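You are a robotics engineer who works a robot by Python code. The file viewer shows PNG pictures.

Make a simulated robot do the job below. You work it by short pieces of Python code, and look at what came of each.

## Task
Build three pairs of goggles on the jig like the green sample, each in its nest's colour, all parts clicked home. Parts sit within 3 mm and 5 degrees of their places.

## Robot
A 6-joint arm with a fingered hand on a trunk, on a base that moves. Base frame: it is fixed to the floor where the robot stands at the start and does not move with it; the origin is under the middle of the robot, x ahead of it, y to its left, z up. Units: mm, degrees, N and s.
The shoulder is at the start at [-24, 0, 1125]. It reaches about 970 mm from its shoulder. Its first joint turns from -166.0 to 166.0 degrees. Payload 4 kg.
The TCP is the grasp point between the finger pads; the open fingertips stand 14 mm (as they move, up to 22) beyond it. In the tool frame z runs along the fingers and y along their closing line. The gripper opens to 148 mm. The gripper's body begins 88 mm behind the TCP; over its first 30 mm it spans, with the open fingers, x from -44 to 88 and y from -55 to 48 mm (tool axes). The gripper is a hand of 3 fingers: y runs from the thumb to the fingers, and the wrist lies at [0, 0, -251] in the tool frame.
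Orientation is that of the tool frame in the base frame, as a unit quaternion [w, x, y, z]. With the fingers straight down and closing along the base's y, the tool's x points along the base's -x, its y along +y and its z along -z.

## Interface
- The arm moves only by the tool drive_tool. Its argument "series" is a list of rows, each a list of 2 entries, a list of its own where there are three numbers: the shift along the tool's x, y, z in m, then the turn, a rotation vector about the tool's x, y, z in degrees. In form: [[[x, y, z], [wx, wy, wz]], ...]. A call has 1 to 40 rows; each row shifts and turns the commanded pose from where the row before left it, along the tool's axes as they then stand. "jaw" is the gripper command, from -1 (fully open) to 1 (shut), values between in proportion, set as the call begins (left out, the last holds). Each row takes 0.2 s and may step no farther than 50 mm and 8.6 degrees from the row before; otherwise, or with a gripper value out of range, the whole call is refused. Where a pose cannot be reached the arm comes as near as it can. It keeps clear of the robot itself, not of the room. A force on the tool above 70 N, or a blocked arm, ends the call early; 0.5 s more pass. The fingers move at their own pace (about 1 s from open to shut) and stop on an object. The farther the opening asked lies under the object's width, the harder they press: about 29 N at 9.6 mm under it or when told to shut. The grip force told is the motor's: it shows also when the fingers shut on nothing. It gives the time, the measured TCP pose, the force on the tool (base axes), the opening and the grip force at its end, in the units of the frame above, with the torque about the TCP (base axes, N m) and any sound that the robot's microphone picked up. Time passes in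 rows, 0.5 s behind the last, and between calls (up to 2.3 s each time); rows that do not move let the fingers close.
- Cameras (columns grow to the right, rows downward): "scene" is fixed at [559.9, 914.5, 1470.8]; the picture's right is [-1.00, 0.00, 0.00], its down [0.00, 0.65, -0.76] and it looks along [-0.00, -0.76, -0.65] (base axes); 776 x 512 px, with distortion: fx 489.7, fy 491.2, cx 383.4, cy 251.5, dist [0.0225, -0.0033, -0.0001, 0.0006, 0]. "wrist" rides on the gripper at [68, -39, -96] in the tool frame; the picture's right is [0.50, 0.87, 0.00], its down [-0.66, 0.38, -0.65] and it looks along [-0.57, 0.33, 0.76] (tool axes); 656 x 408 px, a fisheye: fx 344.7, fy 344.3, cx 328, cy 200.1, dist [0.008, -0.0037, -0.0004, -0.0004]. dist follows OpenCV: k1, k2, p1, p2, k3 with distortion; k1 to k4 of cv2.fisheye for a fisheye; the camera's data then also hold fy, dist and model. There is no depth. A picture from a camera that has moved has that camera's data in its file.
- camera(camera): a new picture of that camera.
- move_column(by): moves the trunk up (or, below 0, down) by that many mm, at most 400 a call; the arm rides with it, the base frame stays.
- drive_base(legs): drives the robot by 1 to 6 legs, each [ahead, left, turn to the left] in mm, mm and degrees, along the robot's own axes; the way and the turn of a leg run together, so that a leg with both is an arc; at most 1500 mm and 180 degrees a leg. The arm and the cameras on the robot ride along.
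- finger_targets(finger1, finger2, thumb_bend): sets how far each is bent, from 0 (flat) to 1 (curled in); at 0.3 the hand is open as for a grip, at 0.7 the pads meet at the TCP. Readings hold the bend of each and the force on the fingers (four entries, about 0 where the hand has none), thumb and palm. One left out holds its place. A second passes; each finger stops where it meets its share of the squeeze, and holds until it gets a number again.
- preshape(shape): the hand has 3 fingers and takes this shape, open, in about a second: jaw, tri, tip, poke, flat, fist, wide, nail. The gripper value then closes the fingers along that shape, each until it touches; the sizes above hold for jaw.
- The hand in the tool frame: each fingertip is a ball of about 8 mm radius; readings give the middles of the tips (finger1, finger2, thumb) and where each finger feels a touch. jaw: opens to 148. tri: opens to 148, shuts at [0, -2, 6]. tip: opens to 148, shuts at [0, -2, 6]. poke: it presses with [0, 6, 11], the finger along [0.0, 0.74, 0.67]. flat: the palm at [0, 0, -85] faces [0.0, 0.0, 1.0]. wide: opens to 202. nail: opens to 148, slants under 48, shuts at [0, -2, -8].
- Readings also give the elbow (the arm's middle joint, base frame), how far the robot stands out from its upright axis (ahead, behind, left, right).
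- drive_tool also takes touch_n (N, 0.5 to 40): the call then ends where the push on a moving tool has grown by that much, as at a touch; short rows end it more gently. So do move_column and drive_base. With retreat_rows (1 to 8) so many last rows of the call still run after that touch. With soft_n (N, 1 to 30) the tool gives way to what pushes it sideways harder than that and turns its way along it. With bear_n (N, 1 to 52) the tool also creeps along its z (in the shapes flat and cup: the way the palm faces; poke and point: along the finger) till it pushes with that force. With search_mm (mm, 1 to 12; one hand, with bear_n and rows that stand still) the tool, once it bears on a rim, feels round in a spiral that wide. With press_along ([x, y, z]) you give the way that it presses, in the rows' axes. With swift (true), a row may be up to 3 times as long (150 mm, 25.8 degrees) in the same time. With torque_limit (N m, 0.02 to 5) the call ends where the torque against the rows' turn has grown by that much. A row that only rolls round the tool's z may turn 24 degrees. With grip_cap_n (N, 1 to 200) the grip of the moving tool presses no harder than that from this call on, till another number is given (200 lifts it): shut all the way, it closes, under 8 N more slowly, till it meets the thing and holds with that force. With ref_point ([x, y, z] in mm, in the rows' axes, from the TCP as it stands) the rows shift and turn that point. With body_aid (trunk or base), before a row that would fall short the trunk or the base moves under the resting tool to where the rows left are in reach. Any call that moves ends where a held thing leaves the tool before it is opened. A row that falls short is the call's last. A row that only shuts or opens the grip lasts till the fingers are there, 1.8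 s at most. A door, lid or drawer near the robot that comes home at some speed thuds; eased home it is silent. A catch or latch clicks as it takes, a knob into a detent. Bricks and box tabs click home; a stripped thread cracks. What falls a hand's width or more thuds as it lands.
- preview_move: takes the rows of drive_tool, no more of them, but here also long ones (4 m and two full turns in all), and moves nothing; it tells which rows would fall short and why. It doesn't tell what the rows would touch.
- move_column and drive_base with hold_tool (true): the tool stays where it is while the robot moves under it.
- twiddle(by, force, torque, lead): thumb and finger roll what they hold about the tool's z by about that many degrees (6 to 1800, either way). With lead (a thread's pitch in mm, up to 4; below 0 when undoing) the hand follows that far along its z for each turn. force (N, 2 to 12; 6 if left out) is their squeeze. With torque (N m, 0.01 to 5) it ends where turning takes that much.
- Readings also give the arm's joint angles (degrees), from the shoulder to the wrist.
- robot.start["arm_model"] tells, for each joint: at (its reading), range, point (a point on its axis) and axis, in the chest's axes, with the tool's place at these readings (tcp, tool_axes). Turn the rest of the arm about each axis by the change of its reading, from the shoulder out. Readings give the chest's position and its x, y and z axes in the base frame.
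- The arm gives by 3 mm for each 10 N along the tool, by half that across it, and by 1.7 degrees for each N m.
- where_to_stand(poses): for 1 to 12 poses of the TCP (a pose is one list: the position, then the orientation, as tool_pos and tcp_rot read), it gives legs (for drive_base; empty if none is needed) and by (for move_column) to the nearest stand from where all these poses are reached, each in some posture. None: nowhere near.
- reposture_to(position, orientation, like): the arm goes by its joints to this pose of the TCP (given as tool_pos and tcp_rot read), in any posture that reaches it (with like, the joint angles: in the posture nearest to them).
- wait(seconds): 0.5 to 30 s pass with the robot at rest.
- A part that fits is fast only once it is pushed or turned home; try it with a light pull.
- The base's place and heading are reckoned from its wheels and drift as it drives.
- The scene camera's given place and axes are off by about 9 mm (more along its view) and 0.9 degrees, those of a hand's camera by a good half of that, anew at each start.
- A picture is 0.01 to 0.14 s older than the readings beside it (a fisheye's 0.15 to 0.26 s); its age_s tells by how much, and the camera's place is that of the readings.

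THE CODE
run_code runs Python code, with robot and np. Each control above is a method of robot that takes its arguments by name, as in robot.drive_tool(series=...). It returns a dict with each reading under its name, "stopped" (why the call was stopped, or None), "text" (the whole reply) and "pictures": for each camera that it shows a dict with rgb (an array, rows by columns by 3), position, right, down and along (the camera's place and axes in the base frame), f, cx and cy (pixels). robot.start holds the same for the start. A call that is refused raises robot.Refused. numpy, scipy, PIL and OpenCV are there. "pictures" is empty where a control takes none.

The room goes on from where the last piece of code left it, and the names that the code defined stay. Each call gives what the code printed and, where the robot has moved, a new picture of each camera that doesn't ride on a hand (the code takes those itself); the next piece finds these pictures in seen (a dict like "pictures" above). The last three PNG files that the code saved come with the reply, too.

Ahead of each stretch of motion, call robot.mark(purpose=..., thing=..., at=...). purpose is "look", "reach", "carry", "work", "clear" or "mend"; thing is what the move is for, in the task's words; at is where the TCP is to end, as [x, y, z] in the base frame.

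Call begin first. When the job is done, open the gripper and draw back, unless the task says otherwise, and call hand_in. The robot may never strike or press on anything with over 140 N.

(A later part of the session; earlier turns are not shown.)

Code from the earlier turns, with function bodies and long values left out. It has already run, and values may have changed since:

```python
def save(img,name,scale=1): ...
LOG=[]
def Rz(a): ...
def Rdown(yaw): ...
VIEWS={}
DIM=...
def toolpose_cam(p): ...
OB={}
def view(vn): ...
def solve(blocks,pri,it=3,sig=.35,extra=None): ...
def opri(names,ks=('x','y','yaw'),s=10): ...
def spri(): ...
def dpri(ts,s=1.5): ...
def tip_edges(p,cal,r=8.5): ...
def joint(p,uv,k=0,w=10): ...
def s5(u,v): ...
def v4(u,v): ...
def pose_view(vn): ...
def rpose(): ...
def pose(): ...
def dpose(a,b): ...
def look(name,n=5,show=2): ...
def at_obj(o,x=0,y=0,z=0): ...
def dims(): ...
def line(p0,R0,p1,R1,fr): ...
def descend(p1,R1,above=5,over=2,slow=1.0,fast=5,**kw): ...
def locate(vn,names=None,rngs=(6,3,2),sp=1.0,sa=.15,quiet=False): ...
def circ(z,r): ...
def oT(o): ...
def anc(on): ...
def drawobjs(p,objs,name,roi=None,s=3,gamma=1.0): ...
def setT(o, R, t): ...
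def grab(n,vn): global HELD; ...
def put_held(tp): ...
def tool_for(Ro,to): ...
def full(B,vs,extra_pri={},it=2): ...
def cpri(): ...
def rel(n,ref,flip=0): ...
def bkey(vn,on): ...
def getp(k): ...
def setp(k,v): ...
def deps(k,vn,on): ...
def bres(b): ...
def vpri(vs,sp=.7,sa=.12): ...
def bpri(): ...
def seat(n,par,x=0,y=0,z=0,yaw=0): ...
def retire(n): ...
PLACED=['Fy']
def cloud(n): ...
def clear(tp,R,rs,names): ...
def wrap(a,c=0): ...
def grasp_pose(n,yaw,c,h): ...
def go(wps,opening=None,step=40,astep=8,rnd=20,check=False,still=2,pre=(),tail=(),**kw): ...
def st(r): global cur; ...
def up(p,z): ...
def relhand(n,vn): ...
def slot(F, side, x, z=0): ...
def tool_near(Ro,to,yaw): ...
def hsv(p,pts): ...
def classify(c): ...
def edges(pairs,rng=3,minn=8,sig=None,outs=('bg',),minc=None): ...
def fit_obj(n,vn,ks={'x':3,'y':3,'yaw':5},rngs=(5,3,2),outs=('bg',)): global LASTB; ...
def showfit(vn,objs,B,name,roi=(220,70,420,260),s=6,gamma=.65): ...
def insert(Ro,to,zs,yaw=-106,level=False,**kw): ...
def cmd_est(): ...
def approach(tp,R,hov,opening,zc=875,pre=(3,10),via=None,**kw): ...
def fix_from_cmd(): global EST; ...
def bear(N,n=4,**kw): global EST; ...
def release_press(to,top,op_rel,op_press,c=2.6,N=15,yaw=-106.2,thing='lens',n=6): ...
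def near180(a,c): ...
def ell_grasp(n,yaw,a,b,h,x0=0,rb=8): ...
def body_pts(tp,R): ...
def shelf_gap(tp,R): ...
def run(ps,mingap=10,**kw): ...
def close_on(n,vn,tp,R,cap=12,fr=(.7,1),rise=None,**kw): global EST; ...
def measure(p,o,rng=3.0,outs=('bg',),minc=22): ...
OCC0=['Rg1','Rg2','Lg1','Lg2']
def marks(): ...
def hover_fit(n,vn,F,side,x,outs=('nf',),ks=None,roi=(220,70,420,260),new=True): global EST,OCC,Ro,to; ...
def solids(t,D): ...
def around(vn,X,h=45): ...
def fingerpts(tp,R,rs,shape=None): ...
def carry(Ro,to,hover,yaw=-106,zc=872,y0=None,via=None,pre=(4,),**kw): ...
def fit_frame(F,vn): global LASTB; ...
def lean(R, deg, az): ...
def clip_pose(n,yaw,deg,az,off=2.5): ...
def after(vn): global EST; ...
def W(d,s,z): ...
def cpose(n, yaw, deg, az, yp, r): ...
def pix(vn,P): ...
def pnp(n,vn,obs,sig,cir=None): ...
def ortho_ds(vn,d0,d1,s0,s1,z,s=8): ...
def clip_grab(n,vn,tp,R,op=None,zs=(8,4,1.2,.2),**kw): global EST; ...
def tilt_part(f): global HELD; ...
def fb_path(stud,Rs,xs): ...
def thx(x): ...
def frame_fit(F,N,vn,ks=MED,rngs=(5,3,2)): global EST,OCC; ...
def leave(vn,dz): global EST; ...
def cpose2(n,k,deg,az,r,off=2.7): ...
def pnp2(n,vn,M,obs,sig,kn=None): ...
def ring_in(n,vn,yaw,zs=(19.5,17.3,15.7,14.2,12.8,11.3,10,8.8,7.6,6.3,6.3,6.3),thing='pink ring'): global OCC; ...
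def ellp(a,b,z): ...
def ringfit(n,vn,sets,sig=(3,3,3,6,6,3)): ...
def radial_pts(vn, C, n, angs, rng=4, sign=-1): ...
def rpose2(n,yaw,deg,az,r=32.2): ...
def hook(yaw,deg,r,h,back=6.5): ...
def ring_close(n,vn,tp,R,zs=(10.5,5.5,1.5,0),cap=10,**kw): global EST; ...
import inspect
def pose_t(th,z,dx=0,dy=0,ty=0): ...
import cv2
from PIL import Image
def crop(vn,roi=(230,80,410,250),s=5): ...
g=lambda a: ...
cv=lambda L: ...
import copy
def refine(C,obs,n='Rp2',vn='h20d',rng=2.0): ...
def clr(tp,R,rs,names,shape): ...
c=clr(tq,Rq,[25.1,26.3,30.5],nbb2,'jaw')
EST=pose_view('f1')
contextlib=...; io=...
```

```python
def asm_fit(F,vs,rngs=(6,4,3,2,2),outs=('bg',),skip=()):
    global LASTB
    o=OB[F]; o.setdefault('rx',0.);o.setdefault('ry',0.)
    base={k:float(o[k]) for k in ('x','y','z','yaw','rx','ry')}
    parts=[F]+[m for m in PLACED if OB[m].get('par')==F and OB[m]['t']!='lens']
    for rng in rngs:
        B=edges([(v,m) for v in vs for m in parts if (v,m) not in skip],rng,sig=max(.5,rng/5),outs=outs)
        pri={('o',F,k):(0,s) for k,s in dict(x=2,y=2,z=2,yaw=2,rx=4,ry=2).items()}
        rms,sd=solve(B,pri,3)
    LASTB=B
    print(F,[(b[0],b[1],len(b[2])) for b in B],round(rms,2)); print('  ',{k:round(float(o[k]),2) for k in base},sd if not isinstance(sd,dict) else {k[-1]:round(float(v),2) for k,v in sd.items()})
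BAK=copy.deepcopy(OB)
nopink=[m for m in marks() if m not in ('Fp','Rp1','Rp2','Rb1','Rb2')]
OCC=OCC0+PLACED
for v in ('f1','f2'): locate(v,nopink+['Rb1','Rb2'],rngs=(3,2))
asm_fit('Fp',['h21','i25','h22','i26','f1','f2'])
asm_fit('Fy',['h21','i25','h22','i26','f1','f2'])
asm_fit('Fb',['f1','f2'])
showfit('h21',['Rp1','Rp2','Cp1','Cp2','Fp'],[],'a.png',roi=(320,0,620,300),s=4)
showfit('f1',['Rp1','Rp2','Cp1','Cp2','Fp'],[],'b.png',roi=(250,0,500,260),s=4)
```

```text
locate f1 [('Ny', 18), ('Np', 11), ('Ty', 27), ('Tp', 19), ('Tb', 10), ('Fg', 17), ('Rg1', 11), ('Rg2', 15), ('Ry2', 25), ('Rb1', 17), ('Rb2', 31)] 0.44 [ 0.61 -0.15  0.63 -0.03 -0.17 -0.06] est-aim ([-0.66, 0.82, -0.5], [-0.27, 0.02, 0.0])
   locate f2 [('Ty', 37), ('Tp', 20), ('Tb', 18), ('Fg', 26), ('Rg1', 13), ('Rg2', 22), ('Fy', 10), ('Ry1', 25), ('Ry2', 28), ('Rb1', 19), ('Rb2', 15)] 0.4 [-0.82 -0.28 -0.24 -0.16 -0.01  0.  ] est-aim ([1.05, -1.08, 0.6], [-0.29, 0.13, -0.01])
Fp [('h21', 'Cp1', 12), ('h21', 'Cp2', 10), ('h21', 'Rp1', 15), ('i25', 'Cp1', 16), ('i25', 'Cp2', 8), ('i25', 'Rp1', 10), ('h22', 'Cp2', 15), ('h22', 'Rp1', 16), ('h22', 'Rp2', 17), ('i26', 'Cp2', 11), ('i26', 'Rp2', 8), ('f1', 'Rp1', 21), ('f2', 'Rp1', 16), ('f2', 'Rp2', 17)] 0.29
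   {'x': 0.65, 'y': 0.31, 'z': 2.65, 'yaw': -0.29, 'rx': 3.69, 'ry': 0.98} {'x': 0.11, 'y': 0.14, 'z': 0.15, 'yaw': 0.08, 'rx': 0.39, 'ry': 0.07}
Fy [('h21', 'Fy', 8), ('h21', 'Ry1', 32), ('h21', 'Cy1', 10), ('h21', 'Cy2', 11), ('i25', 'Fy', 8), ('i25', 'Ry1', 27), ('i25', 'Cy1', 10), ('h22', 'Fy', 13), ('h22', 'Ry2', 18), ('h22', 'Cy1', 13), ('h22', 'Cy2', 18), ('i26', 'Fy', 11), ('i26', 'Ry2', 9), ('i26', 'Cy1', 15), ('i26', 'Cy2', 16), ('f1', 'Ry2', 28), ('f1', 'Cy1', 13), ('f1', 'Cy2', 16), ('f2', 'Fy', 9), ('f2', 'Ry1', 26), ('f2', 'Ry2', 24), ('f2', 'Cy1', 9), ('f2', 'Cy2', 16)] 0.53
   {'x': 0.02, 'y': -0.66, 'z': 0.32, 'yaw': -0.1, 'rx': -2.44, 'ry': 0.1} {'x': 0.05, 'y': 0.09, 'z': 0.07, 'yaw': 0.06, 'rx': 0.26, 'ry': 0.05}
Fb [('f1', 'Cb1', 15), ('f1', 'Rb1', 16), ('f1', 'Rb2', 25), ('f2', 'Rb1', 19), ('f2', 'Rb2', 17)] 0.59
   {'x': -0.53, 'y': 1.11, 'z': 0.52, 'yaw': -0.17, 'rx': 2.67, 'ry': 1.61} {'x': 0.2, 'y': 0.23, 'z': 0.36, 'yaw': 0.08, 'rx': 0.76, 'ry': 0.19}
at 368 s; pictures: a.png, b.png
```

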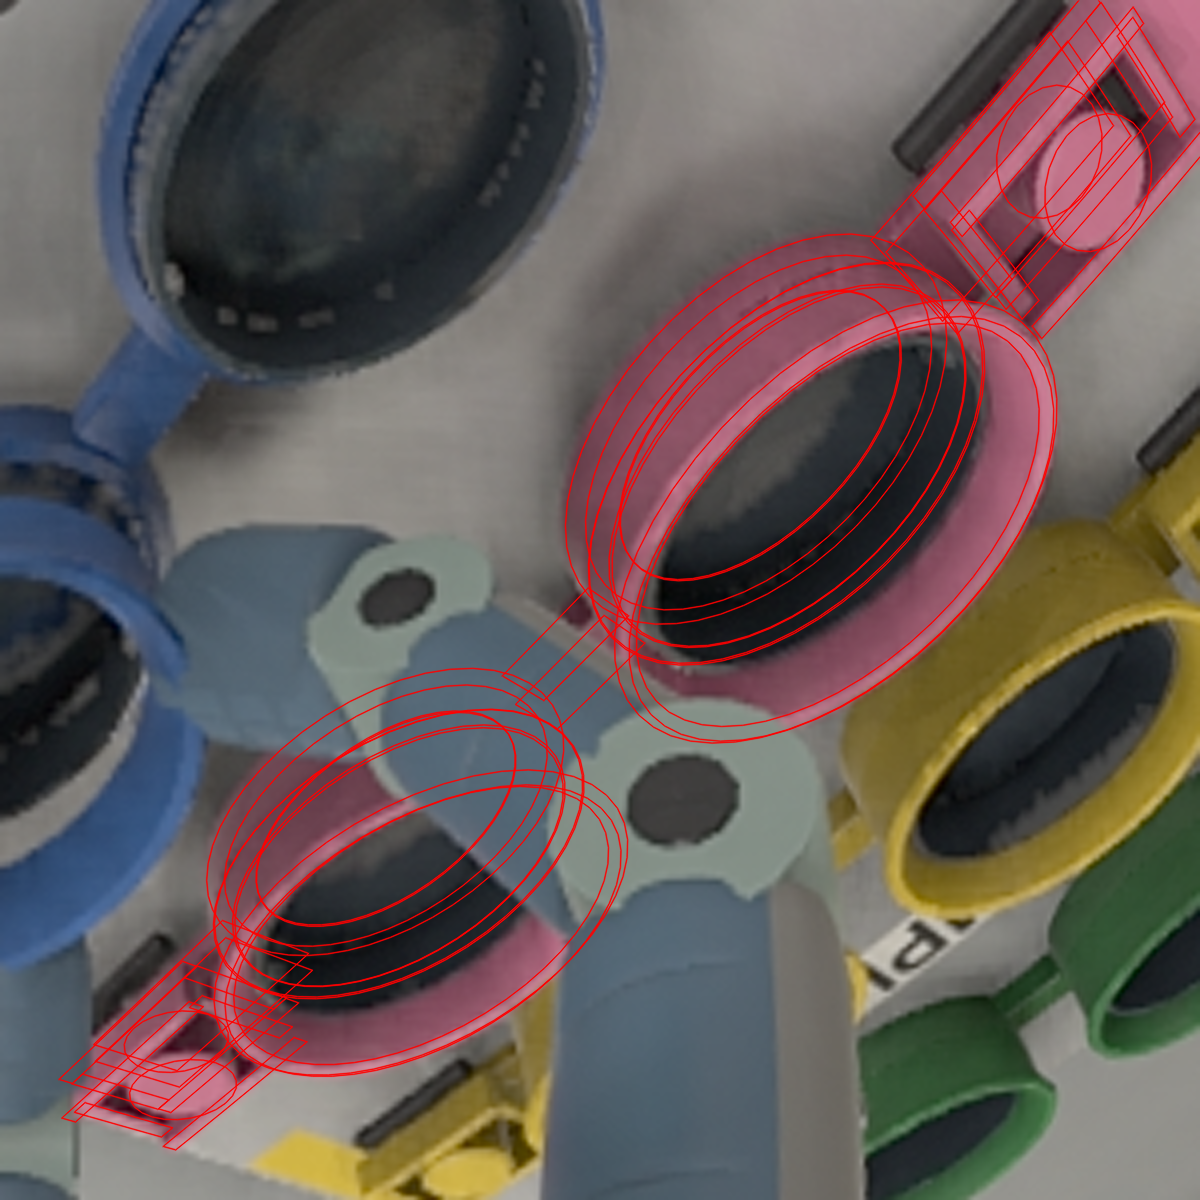

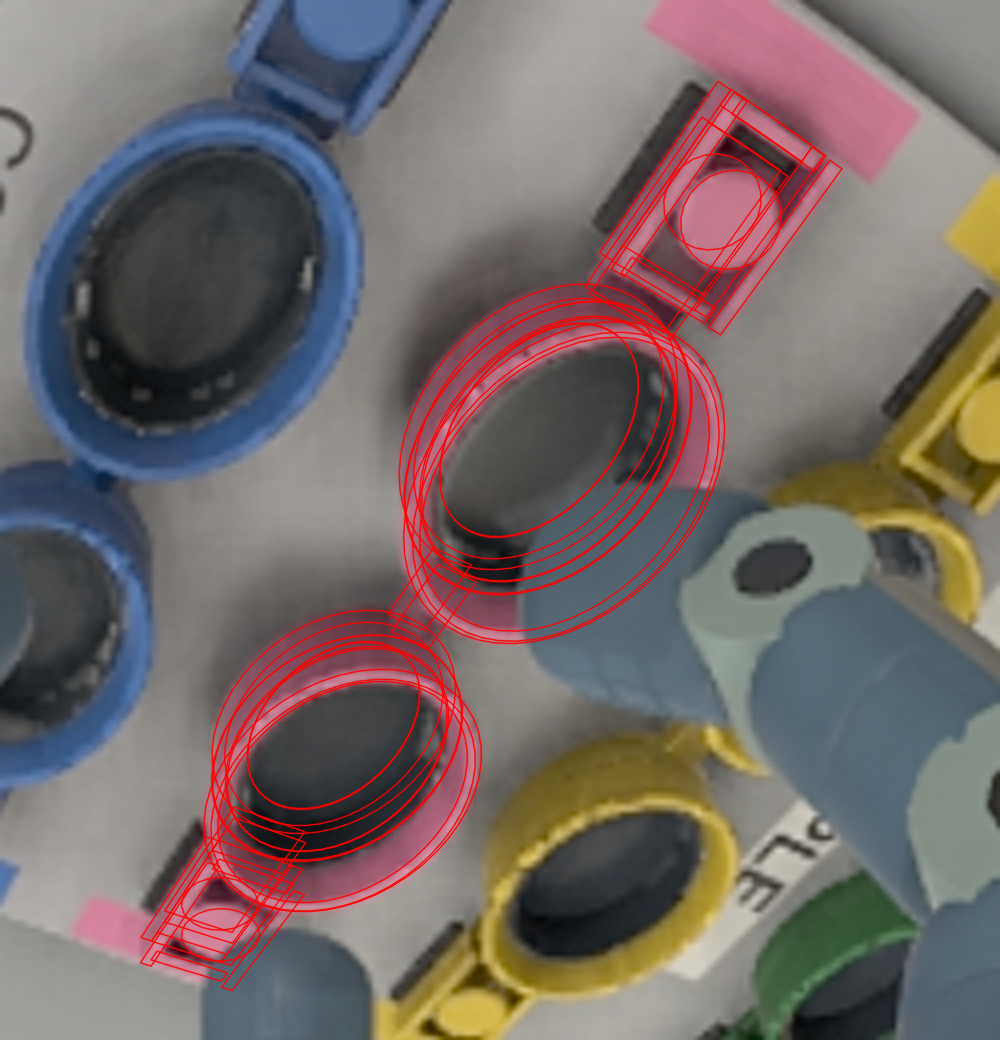

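```python
FITP=copy.deepcopy(OB['Fp'])
for F in ('Fy','Fb'): OB[F].clear(); OB[F].update(copy.deepcopy(BAK[F])); 
def tabcrop(v,N,side,half=48,s=6,gam=.6):
    Rn,tn=oT(OB[N]); Rj=oT(OB['J'])[0]
    if Rn[:,0]@Rj[:,0]<0: Rn=Rn@Rz(180)
    c=pix(v,tn+Rn@[side*79,3,4])[0]; a=VIEWS[v]['rgb'].astype(np.float32)
    M=np.float32([[s,0,-(c[0]-half)*s],[0,s,-(c[1]-half)*s]])
    o=cv2.warpAffine(a,M,(2*half*s,2*half*s),flags=cv2.INTER_CUBIC)
    o=(np.clip(o/255,0,1)**gam*255).astype(np.uint8).copy(); cv2.putText(o,f'{v} {N} {side}',(8,22),0,.7,(255,255,255),2); return o
Image.fromarray(np.vstack([np.hstack([tabcrop('h20c','Np',1),tabcrop('i24','Np',1),tabcrop('h21','Np',1)]),np.hstack([tabcrop('h22','Np',1),tabcrop('i26','Np',1),tabcrop('f1','Np',1)])])).save('a.png')
Image.fromarray(np.vstack([np.hstack([tabcrop(v,'Np',-1,32,9) for v in ('h20c','h21','i25')]),np.hstack([tabcrop('f1','Np',-1,32,9),tabcrop('f2','Np',-1,32,9),tabcrop('f1','Ny',-1,32,9)])])).save('b.png')
```

```text
at 368 s; pictures: a.png, b.png
```

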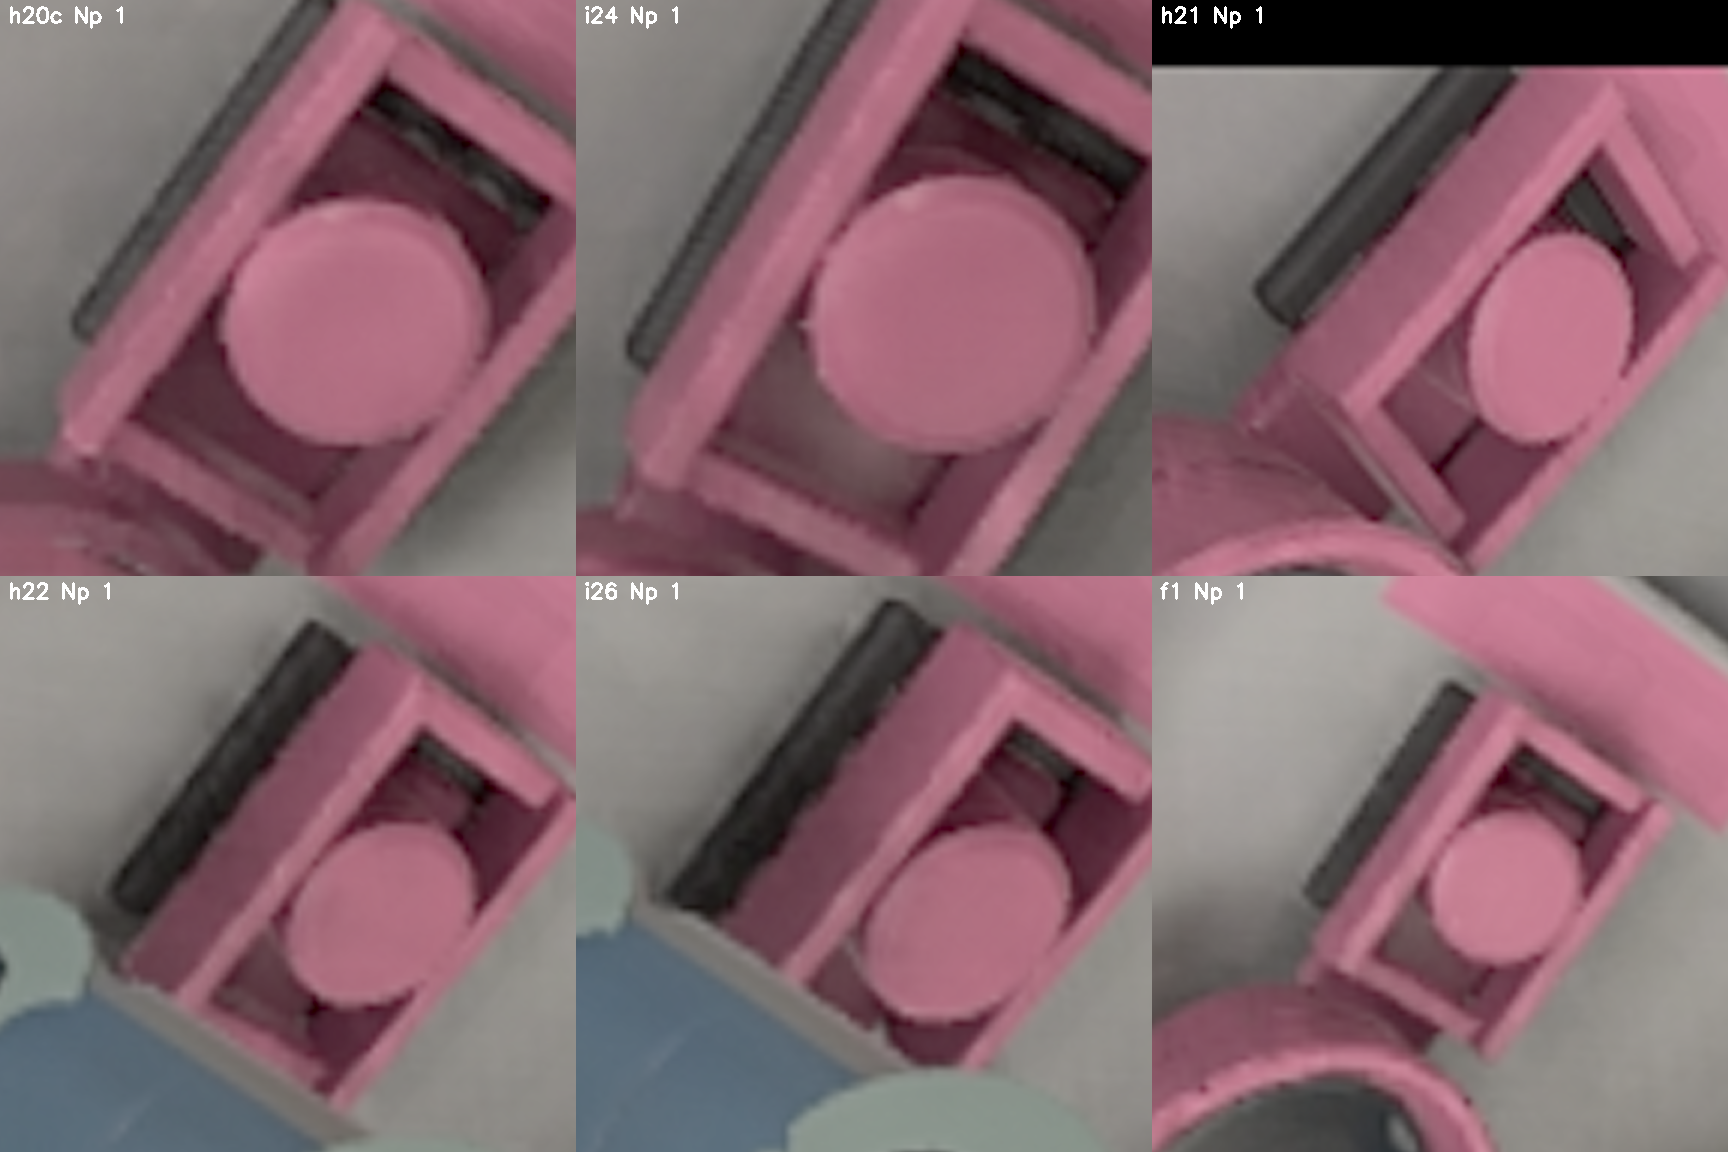

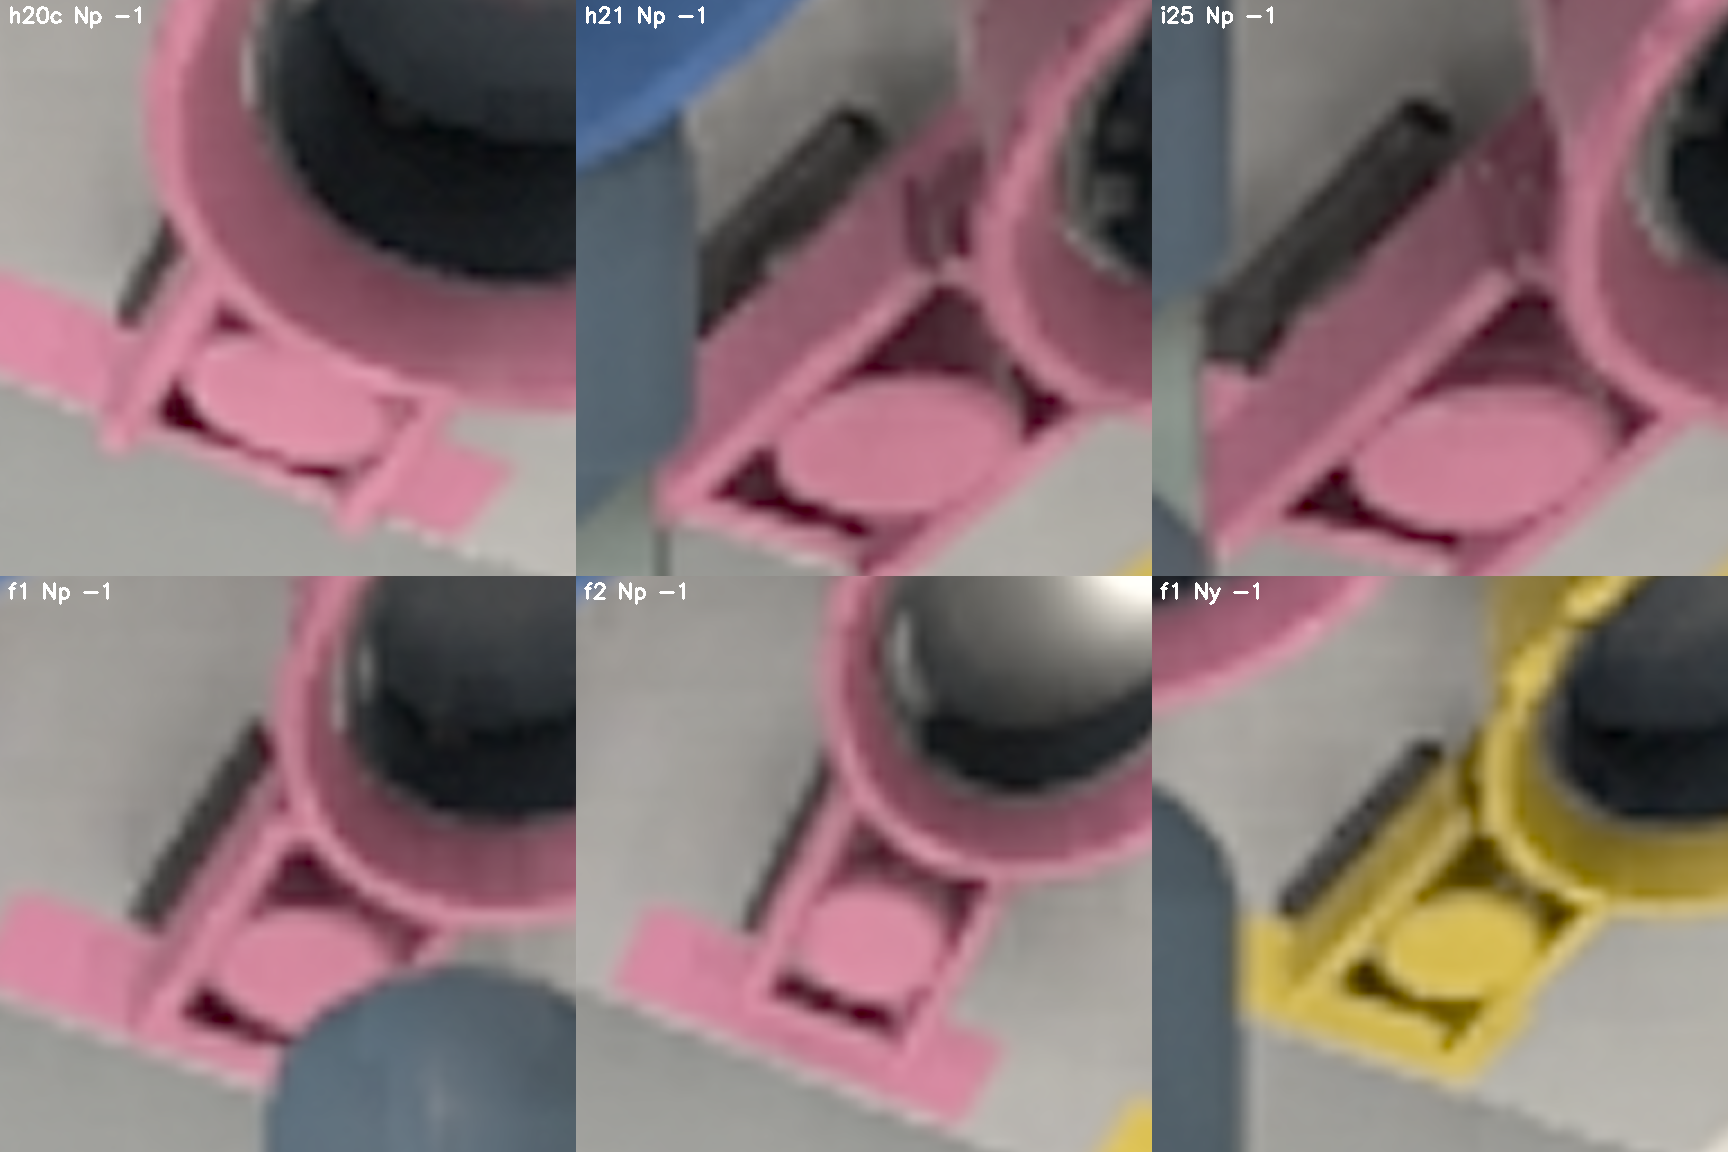

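```python
def reset(F): OB[F].clear(); OB[F].update(copy.deepcopy(BAK[F]))
print([ (k,VIEWS[k]['rgb'].shape) for k in VIEWS if VIEWS[k]['rgb'].shape[1]!=656])
reset('Fp'); skip=[(v,'Rp2') for v in ('h20c','h20d','i23','i24')]
asm_fit('Fp',['h20c','h20d','i23','i24'],rngs=(3,2,2),skip=skip)
reset('Fp'); OB['Fp'].update(FITP)
for outs in (('bg',),('bg','dark')):
    asm_fit('Fp',['h21','i25','h22','i26','f1','f2'],rngs=(3,2,2),outs=outs)
for v in ('h21','i25','h22','i26','f1','f2','h20c'):
    Rn,tn=slot('Fb',0,0); print(v,np.round(Rn.T@(view(v)['position']-tn),0) if isinstance(view(v),dict) else view(v))
print(OB['Np'],OB['Nb'],OB['Ny'])
```

```text
[('s1', (512, 776, 3)), ('s3', (512, 776, 3)), ('s4', (512, 776, 3)), ('s5', (512, 776, 3)), ('s6', (512, 776, 3))]
Fp [('h20c', 'Cp1', 8), ('h20c', 'Rp1', 21), ('h20d', 'Cp1', 10), ('h20d', 'Rp1', 21), ('i23', 'Cp1', 9), ('i23', 'Rp1', 24), ('i24', 'Cp1', 9), ('i24', 'Rp1', 20)] 0.33
   {'x': -1.16, 'y': -0.46, 'z': -1.15, 'yaw': -0.32, 'rx': -1.2, 'ry': 0.56} {'x': 0.32, 'y': 0.22, 'z': 0.27, 'yaw': 0.17, 'rx': 0.37, 'ry': 0.13}
Fp [('h21', 'Cp1', 12), ('h21', 'Cp2', 8), ('h21', 'Rp1', 14), ('i25', 'Cp1', 16), ('i25', 'Cp2', 9), ('i25', 'Rp1', 9), ('h22', 'Cp2', 16), ('h22', 'Rp1', 14), ('h22', 'Rp2', 15), ('i26', 'Cp2', 11), ('f1', 'Rp1', 20), ('f2', 'Rp1', 17), ('f2', 'Rp2', 17)] 0.3
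   {'x': 0.62, 'y': 0.22, 'z': 2.55, 'yaw': -0.31, 'rx': 3.47, 'ry': 1.01} {'x': 0.11, 'y': 0.15, 'z': 0.17, 'yaw': 0.09, 'rx': 0.43, 'ry': 0.08}
Fp [('h21', 'Cp1', 19), ('h21', 'Cp2', 25), ('h21', 'Rp1', 19), ('h21', 'Rp2', 11), ('i25', 'Fp', 11), ('i25', 'Cp1', 26), ('i25', 'Cp2', 23), ('i25', 'Rp1', 13), ('i25', 'Rp2', 12), ('h22', 'Cp2', 38), ('h22', 'Rp1', 19), ('h22', 'Rp2', 23), ('i26', 'Fp', 8), ('i26', 'Cp2', 31), ('i26', 'Rp1', 14), ('i26', 'Rp2', 15), ('f1', 'Fp', 14), ('f1', 'Cp1', 14), ('f1', 'Cp2', 29), ('f1', 'Rp1', 19), ('f1', 'Rp2', 9), ('f2', 'Cp1', 12), ('f2', 'Cp2', 23), ('f2', 'Rp1', 18), ('f2', 'Rp2', 22)] 0.49
   {'x': 0.41, 'y': 0.11, 'z': 2.34, 'yaw': -0.43, 'rx': 2.44, 'ry': 1.06} {'x': 0.03, 'y': 0.06, 'z': 0.05, 'yaw': 0.04, 'rx': 0.2, 'ry': 0.04}
h21 [ 48.  39. 129.]
i25 [ 46.  34. 117.]
h22 [110.  33. 134.]
i26 [111.  30. 118.]
f1 [102.  18. 202.]
f2 [116. -14. 273.]
h20c [102. -20. 127.]
{'t': 'nest', 'col': 'dark', 'x': 0, 'y': 0, 'z': 0, 'yaw': 0, 'par': 'J'} {'t': 'nest', 'col': 'dark', 'x': 0, 'y': 60, 'z': 0, 'yaw': 0, 'par': 'J'} {'t': 'nest', 'col': 'dark', 'x': 0, 'y': -60, 'z': 0, 'yaw': 0, 'par': 'J'}
at 368 s; pictures: none, as the robot has not moved
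```

```python
OCC=OCC0+PLACED
Rc,tc=oT(OB['Cp1']); kt=tc+Rc@[0,0,DIM['clip']['hk']]; Rn,tn=oT(OB['Np']); print(Rn.T@(kt-tn),Rn[:,1])
Rk=Rdown(-76.5); tk=kt+[0,0,14.3]
print(clr(tk,Rk,8,['Rp1','Rb1','Ry1','Cb1','Cy1'],'jaw'))
robot.mark(purpose='mend',thing='pink goggles',at=list(tk-[0,0,4]))
EST=pose_view('f2'); p0,R0=EST
go([(tk+[0,0,55],Rk),(tk+[0,0,12],Rk)],opening=0,tail=(-3,-4),grip_cap_n=12,step=35)
look('m1',show=2); locate('m1',nopink+['Rb1','Rb2'],rngs=(8,5,3,2),sp=2,sa=.2)
print(dpose(pose_view('m1'),(tk,Rk)))
showfit('m1',['Rp1','Rp2','Cp1','Np'],[],'a.png',roi=(220,20,520,280),s=4)
```

```text
[-80.36152425   0.17264088  15.79497733] [-0.95891981  0.28367727  0.        ]
[(0.1, 'Rp1'), (14.0, 'Rp1'), (14.2, 'Rp1')]
Traceback (most recent call last):
  File "code196", line 6, in <module>
    EST=pose_view('f2'); p0,R0=EST
  File "code17", line 4, in pose_view
    p=VIEWS[vn]; t,R=toolpose_cam(p); dv=p.get('dv',np.zeros(6))
                     ~~~~~~~~~~~~^^^
TypeError: 'numpy.ndarray' object is not callable
at 368 s; pictures: none, as the robot has not moved
```

```python
print(type(toolpose_cam))
import types
def names(f):
    s=set(); 
    def w(c):
        s.update(c.co_names)
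        for k in c.co_consts:
            if isinstance(k,types.CodeType): w(k)
    w(f.__code__); return s
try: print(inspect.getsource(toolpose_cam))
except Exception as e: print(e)
mine={'Rc','tc','kt','Rn','tn','Rk','tk','A','B','D','g','im','img','cv','sets','u','c','s','a','q','p','r','n','v','F','outs','skip','ref','bak','head','mid','fin','seq','rs','nb','Rm','Hm','Ha','crop','refine','reset','X','Y','x','y','T','ims','best','cc','Rs','ts','Rh','th','Rr','tr','k','y0','dy','side','z','f','rng'}
for k,f in list(globals().items()):
    if isinstance(f,types.FunctionType) and f.__globals__ is globals():
        h=[x for x in names(f)&mine if x in globals()]
        if h and k not in ('pose_t','refine','asm_fit','tabcrop'): print(k,h,f.__code__.co_filename)
```

```text
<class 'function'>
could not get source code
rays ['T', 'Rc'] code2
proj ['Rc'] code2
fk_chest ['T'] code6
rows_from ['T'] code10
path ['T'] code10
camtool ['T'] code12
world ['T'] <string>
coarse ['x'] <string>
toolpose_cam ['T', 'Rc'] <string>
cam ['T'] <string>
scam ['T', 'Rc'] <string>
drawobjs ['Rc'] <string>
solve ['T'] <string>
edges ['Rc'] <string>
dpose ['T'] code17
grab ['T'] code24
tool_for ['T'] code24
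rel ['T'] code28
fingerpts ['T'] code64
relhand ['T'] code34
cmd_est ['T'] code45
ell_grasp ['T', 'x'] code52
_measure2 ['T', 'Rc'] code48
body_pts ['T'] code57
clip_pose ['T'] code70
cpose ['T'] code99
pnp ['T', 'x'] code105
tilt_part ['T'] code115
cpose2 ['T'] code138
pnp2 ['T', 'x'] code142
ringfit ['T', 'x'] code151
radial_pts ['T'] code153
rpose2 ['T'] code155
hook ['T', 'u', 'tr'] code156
at 368 s; pictures: none, as the robot has not moved
```

```python
import linecache
L=linecache.getlines('code2'); src=[l for l in L if l.startswith('def Rc') or l.startswith('Rc')]
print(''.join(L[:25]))
if src and src[0].rstrip().count('return'):
    exec(src[0]); print(pose_view('f2')[0], VIEWS['f2']['aim'][0])
```

```text
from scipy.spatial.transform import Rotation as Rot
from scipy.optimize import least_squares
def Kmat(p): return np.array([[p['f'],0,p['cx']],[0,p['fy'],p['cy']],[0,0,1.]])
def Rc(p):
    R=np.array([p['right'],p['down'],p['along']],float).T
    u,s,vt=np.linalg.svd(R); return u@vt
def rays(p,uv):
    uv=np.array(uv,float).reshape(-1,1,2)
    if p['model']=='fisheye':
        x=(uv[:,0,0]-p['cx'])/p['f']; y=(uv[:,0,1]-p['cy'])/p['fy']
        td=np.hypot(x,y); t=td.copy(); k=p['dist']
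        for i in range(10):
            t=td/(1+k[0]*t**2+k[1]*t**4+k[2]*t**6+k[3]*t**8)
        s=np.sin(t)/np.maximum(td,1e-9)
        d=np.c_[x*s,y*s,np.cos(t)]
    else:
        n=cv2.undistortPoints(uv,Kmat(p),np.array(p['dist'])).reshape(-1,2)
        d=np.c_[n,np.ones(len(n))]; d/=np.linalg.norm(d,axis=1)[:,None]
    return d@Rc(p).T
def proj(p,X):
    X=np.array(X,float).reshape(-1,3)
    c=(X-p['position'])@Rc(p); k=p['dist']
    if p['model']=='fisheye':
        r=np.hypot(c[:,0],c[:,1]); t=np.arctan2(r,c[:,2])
at 368 s; pictures: none, as the robot has not moved
```

```python
exec(''.join(L[3:6])); print(pose_view('f2')[0], VIEWS['f2']['aim'][0])
Rk=Rdown(-133); tk=kt+[0,0,14.3]
c=clr(tk,Rk,8,['Rp1','Rb1','Ry1','Cb1','Cy1'],'jaw'); print(c); assert min(c)[0]>2
robot.mark(purpose='mend',thing='pink goggles',at=list(tk-[0,0,4]))
EST=pose_view('f2'); p0,R0=EST
go([(tk+[0,0,55],Rk),(tk+[0,0,14],Rk)],opening=0,tail=(-3,-4),grip_cap_n=12,step=35)
look('m1',show=2); locate('m1',nopink+['Rb1','Rb2'],rngs=(8,5,3,2),sp=2,sa=.2)
print(dpose(pose_view('m1'),(tk,Rk)))
showfit('m1',['Rp1','Rp2','Cp1','Np'],[],'a.png',roi=(180,0,480,260),s=4)
```

```text
Traceback (most recent call last):
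  File "code199", line 1, in <module>
    exec(''.join(L[3:6])); print(pose_view('f2')[0], VIEWS['f2']['aim'][0])
                                 ~~~~~~~~~^^^^^^
  File "code17", line 4, in pose_view
    p=VIEWS[vn]; t,R=toolpose_cam(p); dv=p.get('dv',np.zeros(6))
                     ~~~~~~~~~~~~^^^
ValueError: matmul: Input operand 0 does not have enough dimensions (has 0, gufunc core with signature (n?,k),(k,m?)->(n?,m?) requires 1)
at 368 s; pictures: none, as the robot has not moved
```

```python
import dis
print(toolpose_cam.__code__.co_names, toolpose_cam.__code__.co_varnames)
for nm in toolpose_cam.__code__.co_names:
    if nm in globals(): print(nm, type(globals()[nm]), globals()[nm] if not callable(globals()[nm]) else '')
print(Rc(VIEWS['f2']))
dis.dis(toolpose_cam)
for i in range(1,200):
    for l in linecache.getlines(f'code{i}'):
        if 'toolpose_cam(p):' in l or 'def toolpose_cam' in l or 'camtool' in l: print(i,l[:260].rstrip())
```

```text
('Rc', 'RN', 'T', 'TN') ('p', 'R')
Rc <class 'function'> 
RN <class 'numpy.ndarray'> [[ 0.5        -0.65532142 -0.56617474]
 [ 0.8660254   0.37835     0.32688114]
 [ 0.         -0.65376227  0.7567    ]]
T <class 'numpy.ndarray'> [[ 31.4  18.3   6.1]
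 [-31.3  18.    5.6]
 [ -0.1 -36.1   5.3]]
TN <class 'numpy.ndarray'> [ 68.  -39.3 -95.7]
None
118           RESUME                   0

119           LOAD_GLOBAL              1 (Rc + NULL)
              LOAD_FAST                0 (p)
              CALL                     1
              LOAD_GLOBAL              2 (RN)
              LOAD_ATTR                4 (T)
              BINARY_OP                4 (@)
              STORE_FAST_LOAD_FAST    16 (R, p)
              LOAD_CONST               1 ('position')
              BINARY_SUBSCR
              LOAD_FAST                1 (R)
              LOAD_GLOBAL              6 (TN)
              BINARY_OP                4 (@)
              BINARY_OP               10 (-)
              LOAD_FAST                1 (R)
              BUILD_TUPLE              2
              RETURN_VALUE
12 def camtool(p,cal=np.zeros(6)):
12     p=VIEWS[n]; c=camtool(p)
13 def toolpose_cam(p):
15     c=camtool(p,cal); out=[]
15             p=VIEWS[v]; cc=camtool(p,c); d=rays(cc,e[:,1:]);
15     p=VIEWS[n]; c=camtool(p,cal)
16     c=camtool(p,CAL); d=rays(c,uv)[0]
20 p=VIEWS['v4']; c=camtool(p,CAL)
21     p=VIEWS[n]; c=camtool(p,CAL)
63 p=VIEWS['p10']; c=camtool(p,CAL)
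at 368 s; pictures: none, as the robot has not moved
```

```python
def Rc(p):
    R=np.array([p['right'],p['down'],p['along']],float).T
    u,s,vt=np.linalg.svd(R); return u@vt
chk=dpose(pose_view('f2'),VIEWS['f2']['aim']); print(chk); assert np.allclose(chk[0],[1.05,-1.08,.6],atol=.05)
Rk=Rdown(-133); tk=kt+[0,0,14.3]
c=clr(tk,Rk,8,['Rp1','Rb1','Ry1','Cb1','Cy1'],'jaw'); print(c); assert min(c)[0]>2
robot.mark(purpose='mend',thing='pink goggles',at=list(tk-[0,0,4]))
EST=pose_view('f2'); p0,R0=EST
go([(tk+[0,0,55],Rk),(tk+[0,0,14],Rk)],opening=0,tail=(-3,-4),grip_cap_n=12,step=35)
look('m1',show=2); locate('m1',nopink+['Rb1','Rb2'],rngs=(8,5,3,2),sp=2,sa=.2)
print(dpose(pose_view('m1'),(tk,Rk)))
showfit('m1',['Rp1','Rp2','Cp1','Np'],[],'a.png',roi=(180,0,480,260),s=4)
```

```text
([1.05, -1.08, 0.6], [-0.29, 0.13, -0.01])
[(5.7, 'Rp1'), (17.5, 'Rp1'), (6.9, 'Rp1')]
time: 370.2 | tool_pos: [575.4, 423.3, 852.3] | wrist_force: [0.2, -0.2, -0.4] | opening: 79.8 | finger_force: 0.0 | fingertips: [[39.6, 22.8, 6.2], [-36.9, 22.3, 5.6], [-0.6, -50.7, 6.6]] | joint angles: [-46.5, 32.1, 0.0, 117.5, -11.9, 25.7, 83.4]
   EXTRA {'mean force': [0.1, -0.1, 0.17]}
   reading-aim ([-0.69, 1.69, 0.02], [0.22, 0.35, 0.03])
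   cam-aim ([-0.83, -0.38, -0.35], [0.26, 0.24, 0.22])
   locate m1 [('Tp', 19), ('Fg', 23), ('Rg2', 40), ('Ry2', 21), ('Rb1', 13)] 0.52 [ 0.07  1.45  0.33 -0.27  0.05 -0.16] est-aim ([-0.76, 1.07, -0.02], [-0.01, 0.3, 0.06])
([-0.76, 1.07, 9.98], [-0.01, 0.3, 0.06])
at 373 s; pictures: scene, m1.png, a.png
```

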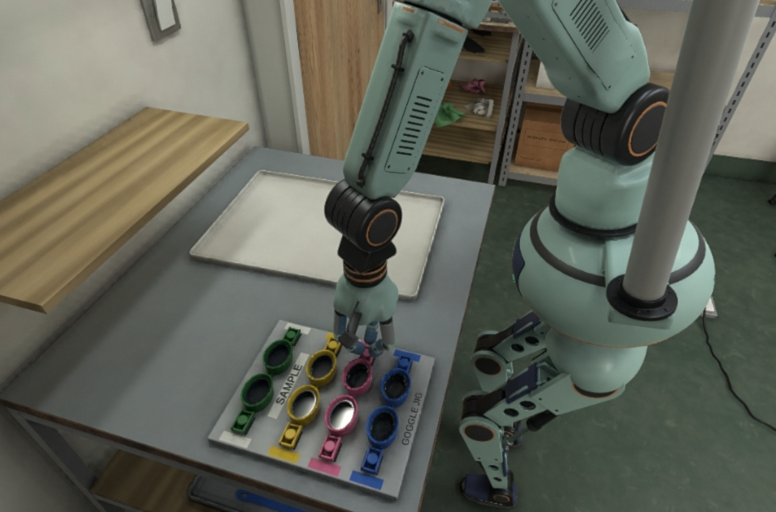

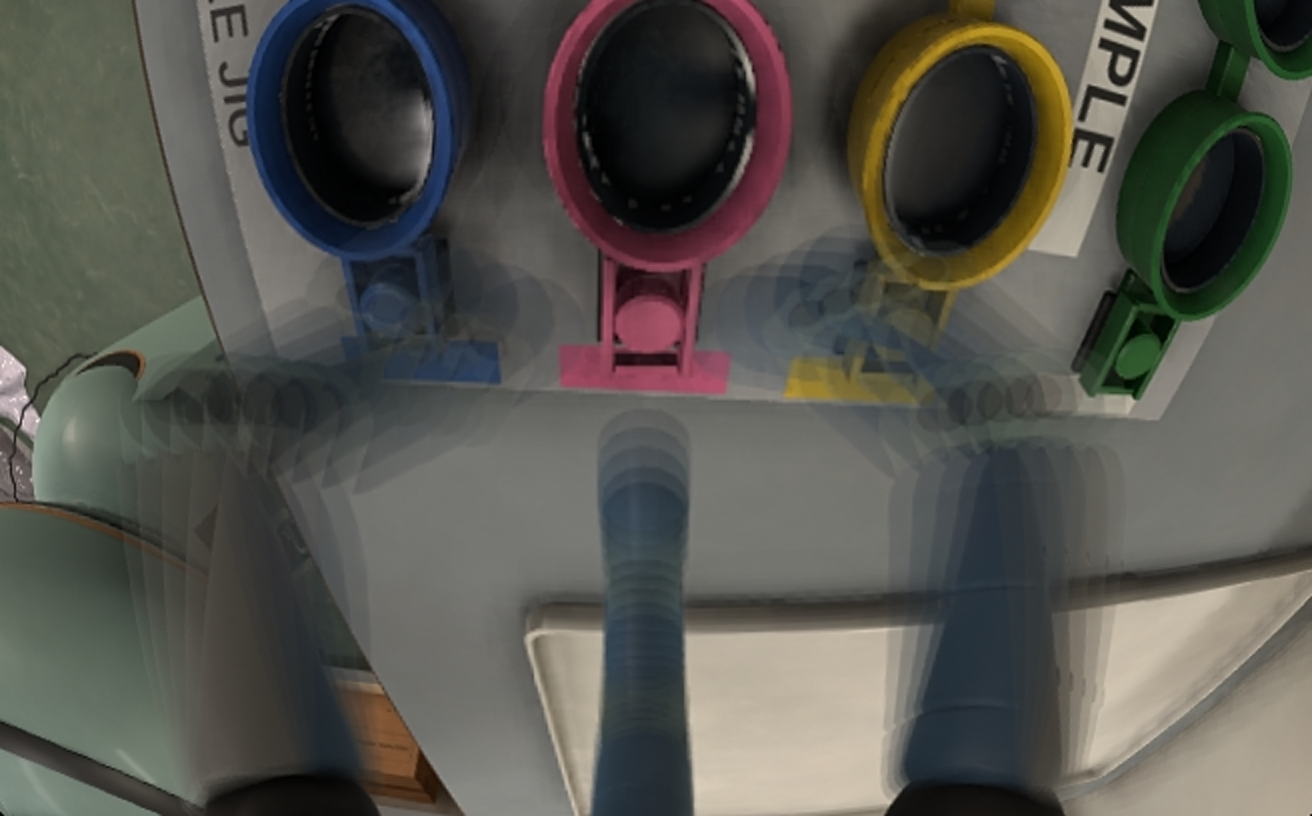

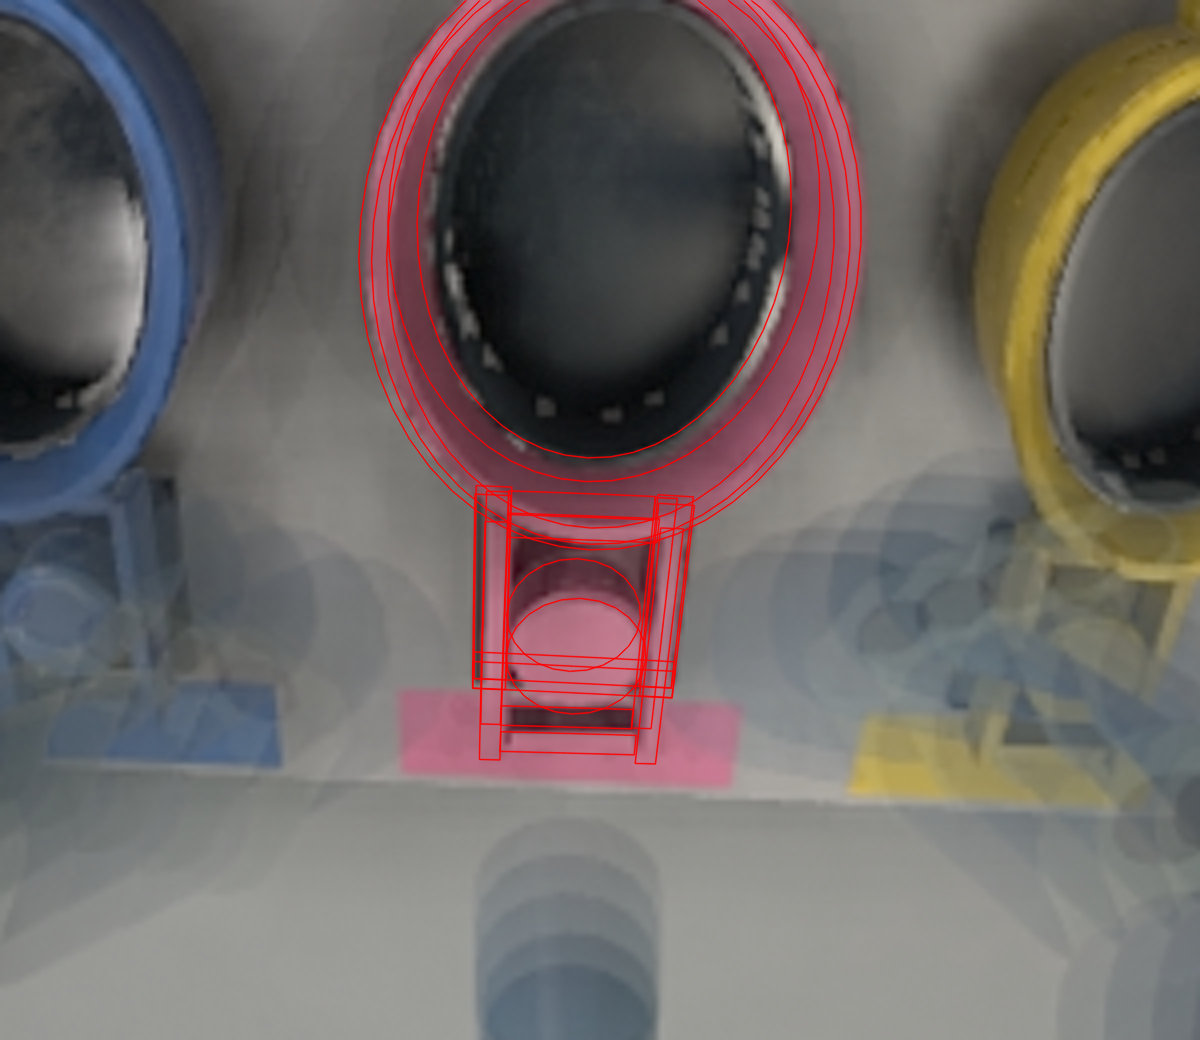

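```python
look('m2',show=0); print(cur['opening'])
r=robot.camera(camera='wrist'); print(r['text'][:400])
VIEWS['m2']['dv']=VIEWS['m1']['dv'].copy()
Image.fromarray(np.hstack([tabcrop('m1','Np',-1,40,10),tabcrop('m2','Np',-1,40,10)])).save('b.png')
locate('m1',nopink+['Rb1','Rb2'],rngs=(3,2,2))
asm_fit('Fp',['h21','i25','h22','i26','f1','f2','m1'],rngs=(3,2,2),outs=('bg','dark'))
save(VIEWS['m2']['rgb'],'c.png',2)
```

```text
cam-aim ([-0.83, -0.38, -0.35], [0.26, 0.24, 0.22])
79.8
taken
   locate m1 [('Tp', 19), ('Fg', 23), ('Rg2', 41), ('Ry2', 21), ('Rb1', 13)] 0.52 [ 0.06  1.39  0.25 -0.18  0.03 -0.16] est-aim ([-0.77, 1.01, -0.1], [0.08, 0.27, 0.06])
Fp [('h21', 'Cp1', 20), ('h21', 'Cp2', 25), ('h21', 'Rp1', 19), ('h21', 'Rp2', 10), ('i25', 'Fp', 11), ('i25', 'Cp1', 25), ('i25', 'Cp2', 24), ('i25', 'Rp1', 11), ('i25', 'Rp2', 12), ('h22', 'Cp2', 37), ('h22', 'Rp1', 23), ('h22', 'Rp2', 24), ('i26', 'Fp', 8), ('i26', 'Cp2', 31), ('i26', 'Rp1', 14), ('i26', 'Rp2', 15), ('f1', 'Fp', 12), ('f1', 'Cp1', 11), ('f1', 'Cp2', 31), ('f1', 'Rp1', 18), ('f1', 'Rp2', 9), ('f2', 'Cp1', 11), ('f2', 'Cp2', 21), ('f2', 'Rp1', 18), ('f2', 'Rp2', 26), ('m1', 'Cp1', 25), ('m1', 'Rp1', 26)] 0.52
   {'x': 0.4, 'y': -0.06, 'z': 2.18, 'yaw': -0.34, 'rx': 2.41, 'ry': 0.98} {'x': 0.03, 'y': 0.05, 'z': 0.05, 'yaw': 0.03, 'rx': 0.18, 'ry': 0.04}
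at 373 s; pictures: b.png, c.png
```

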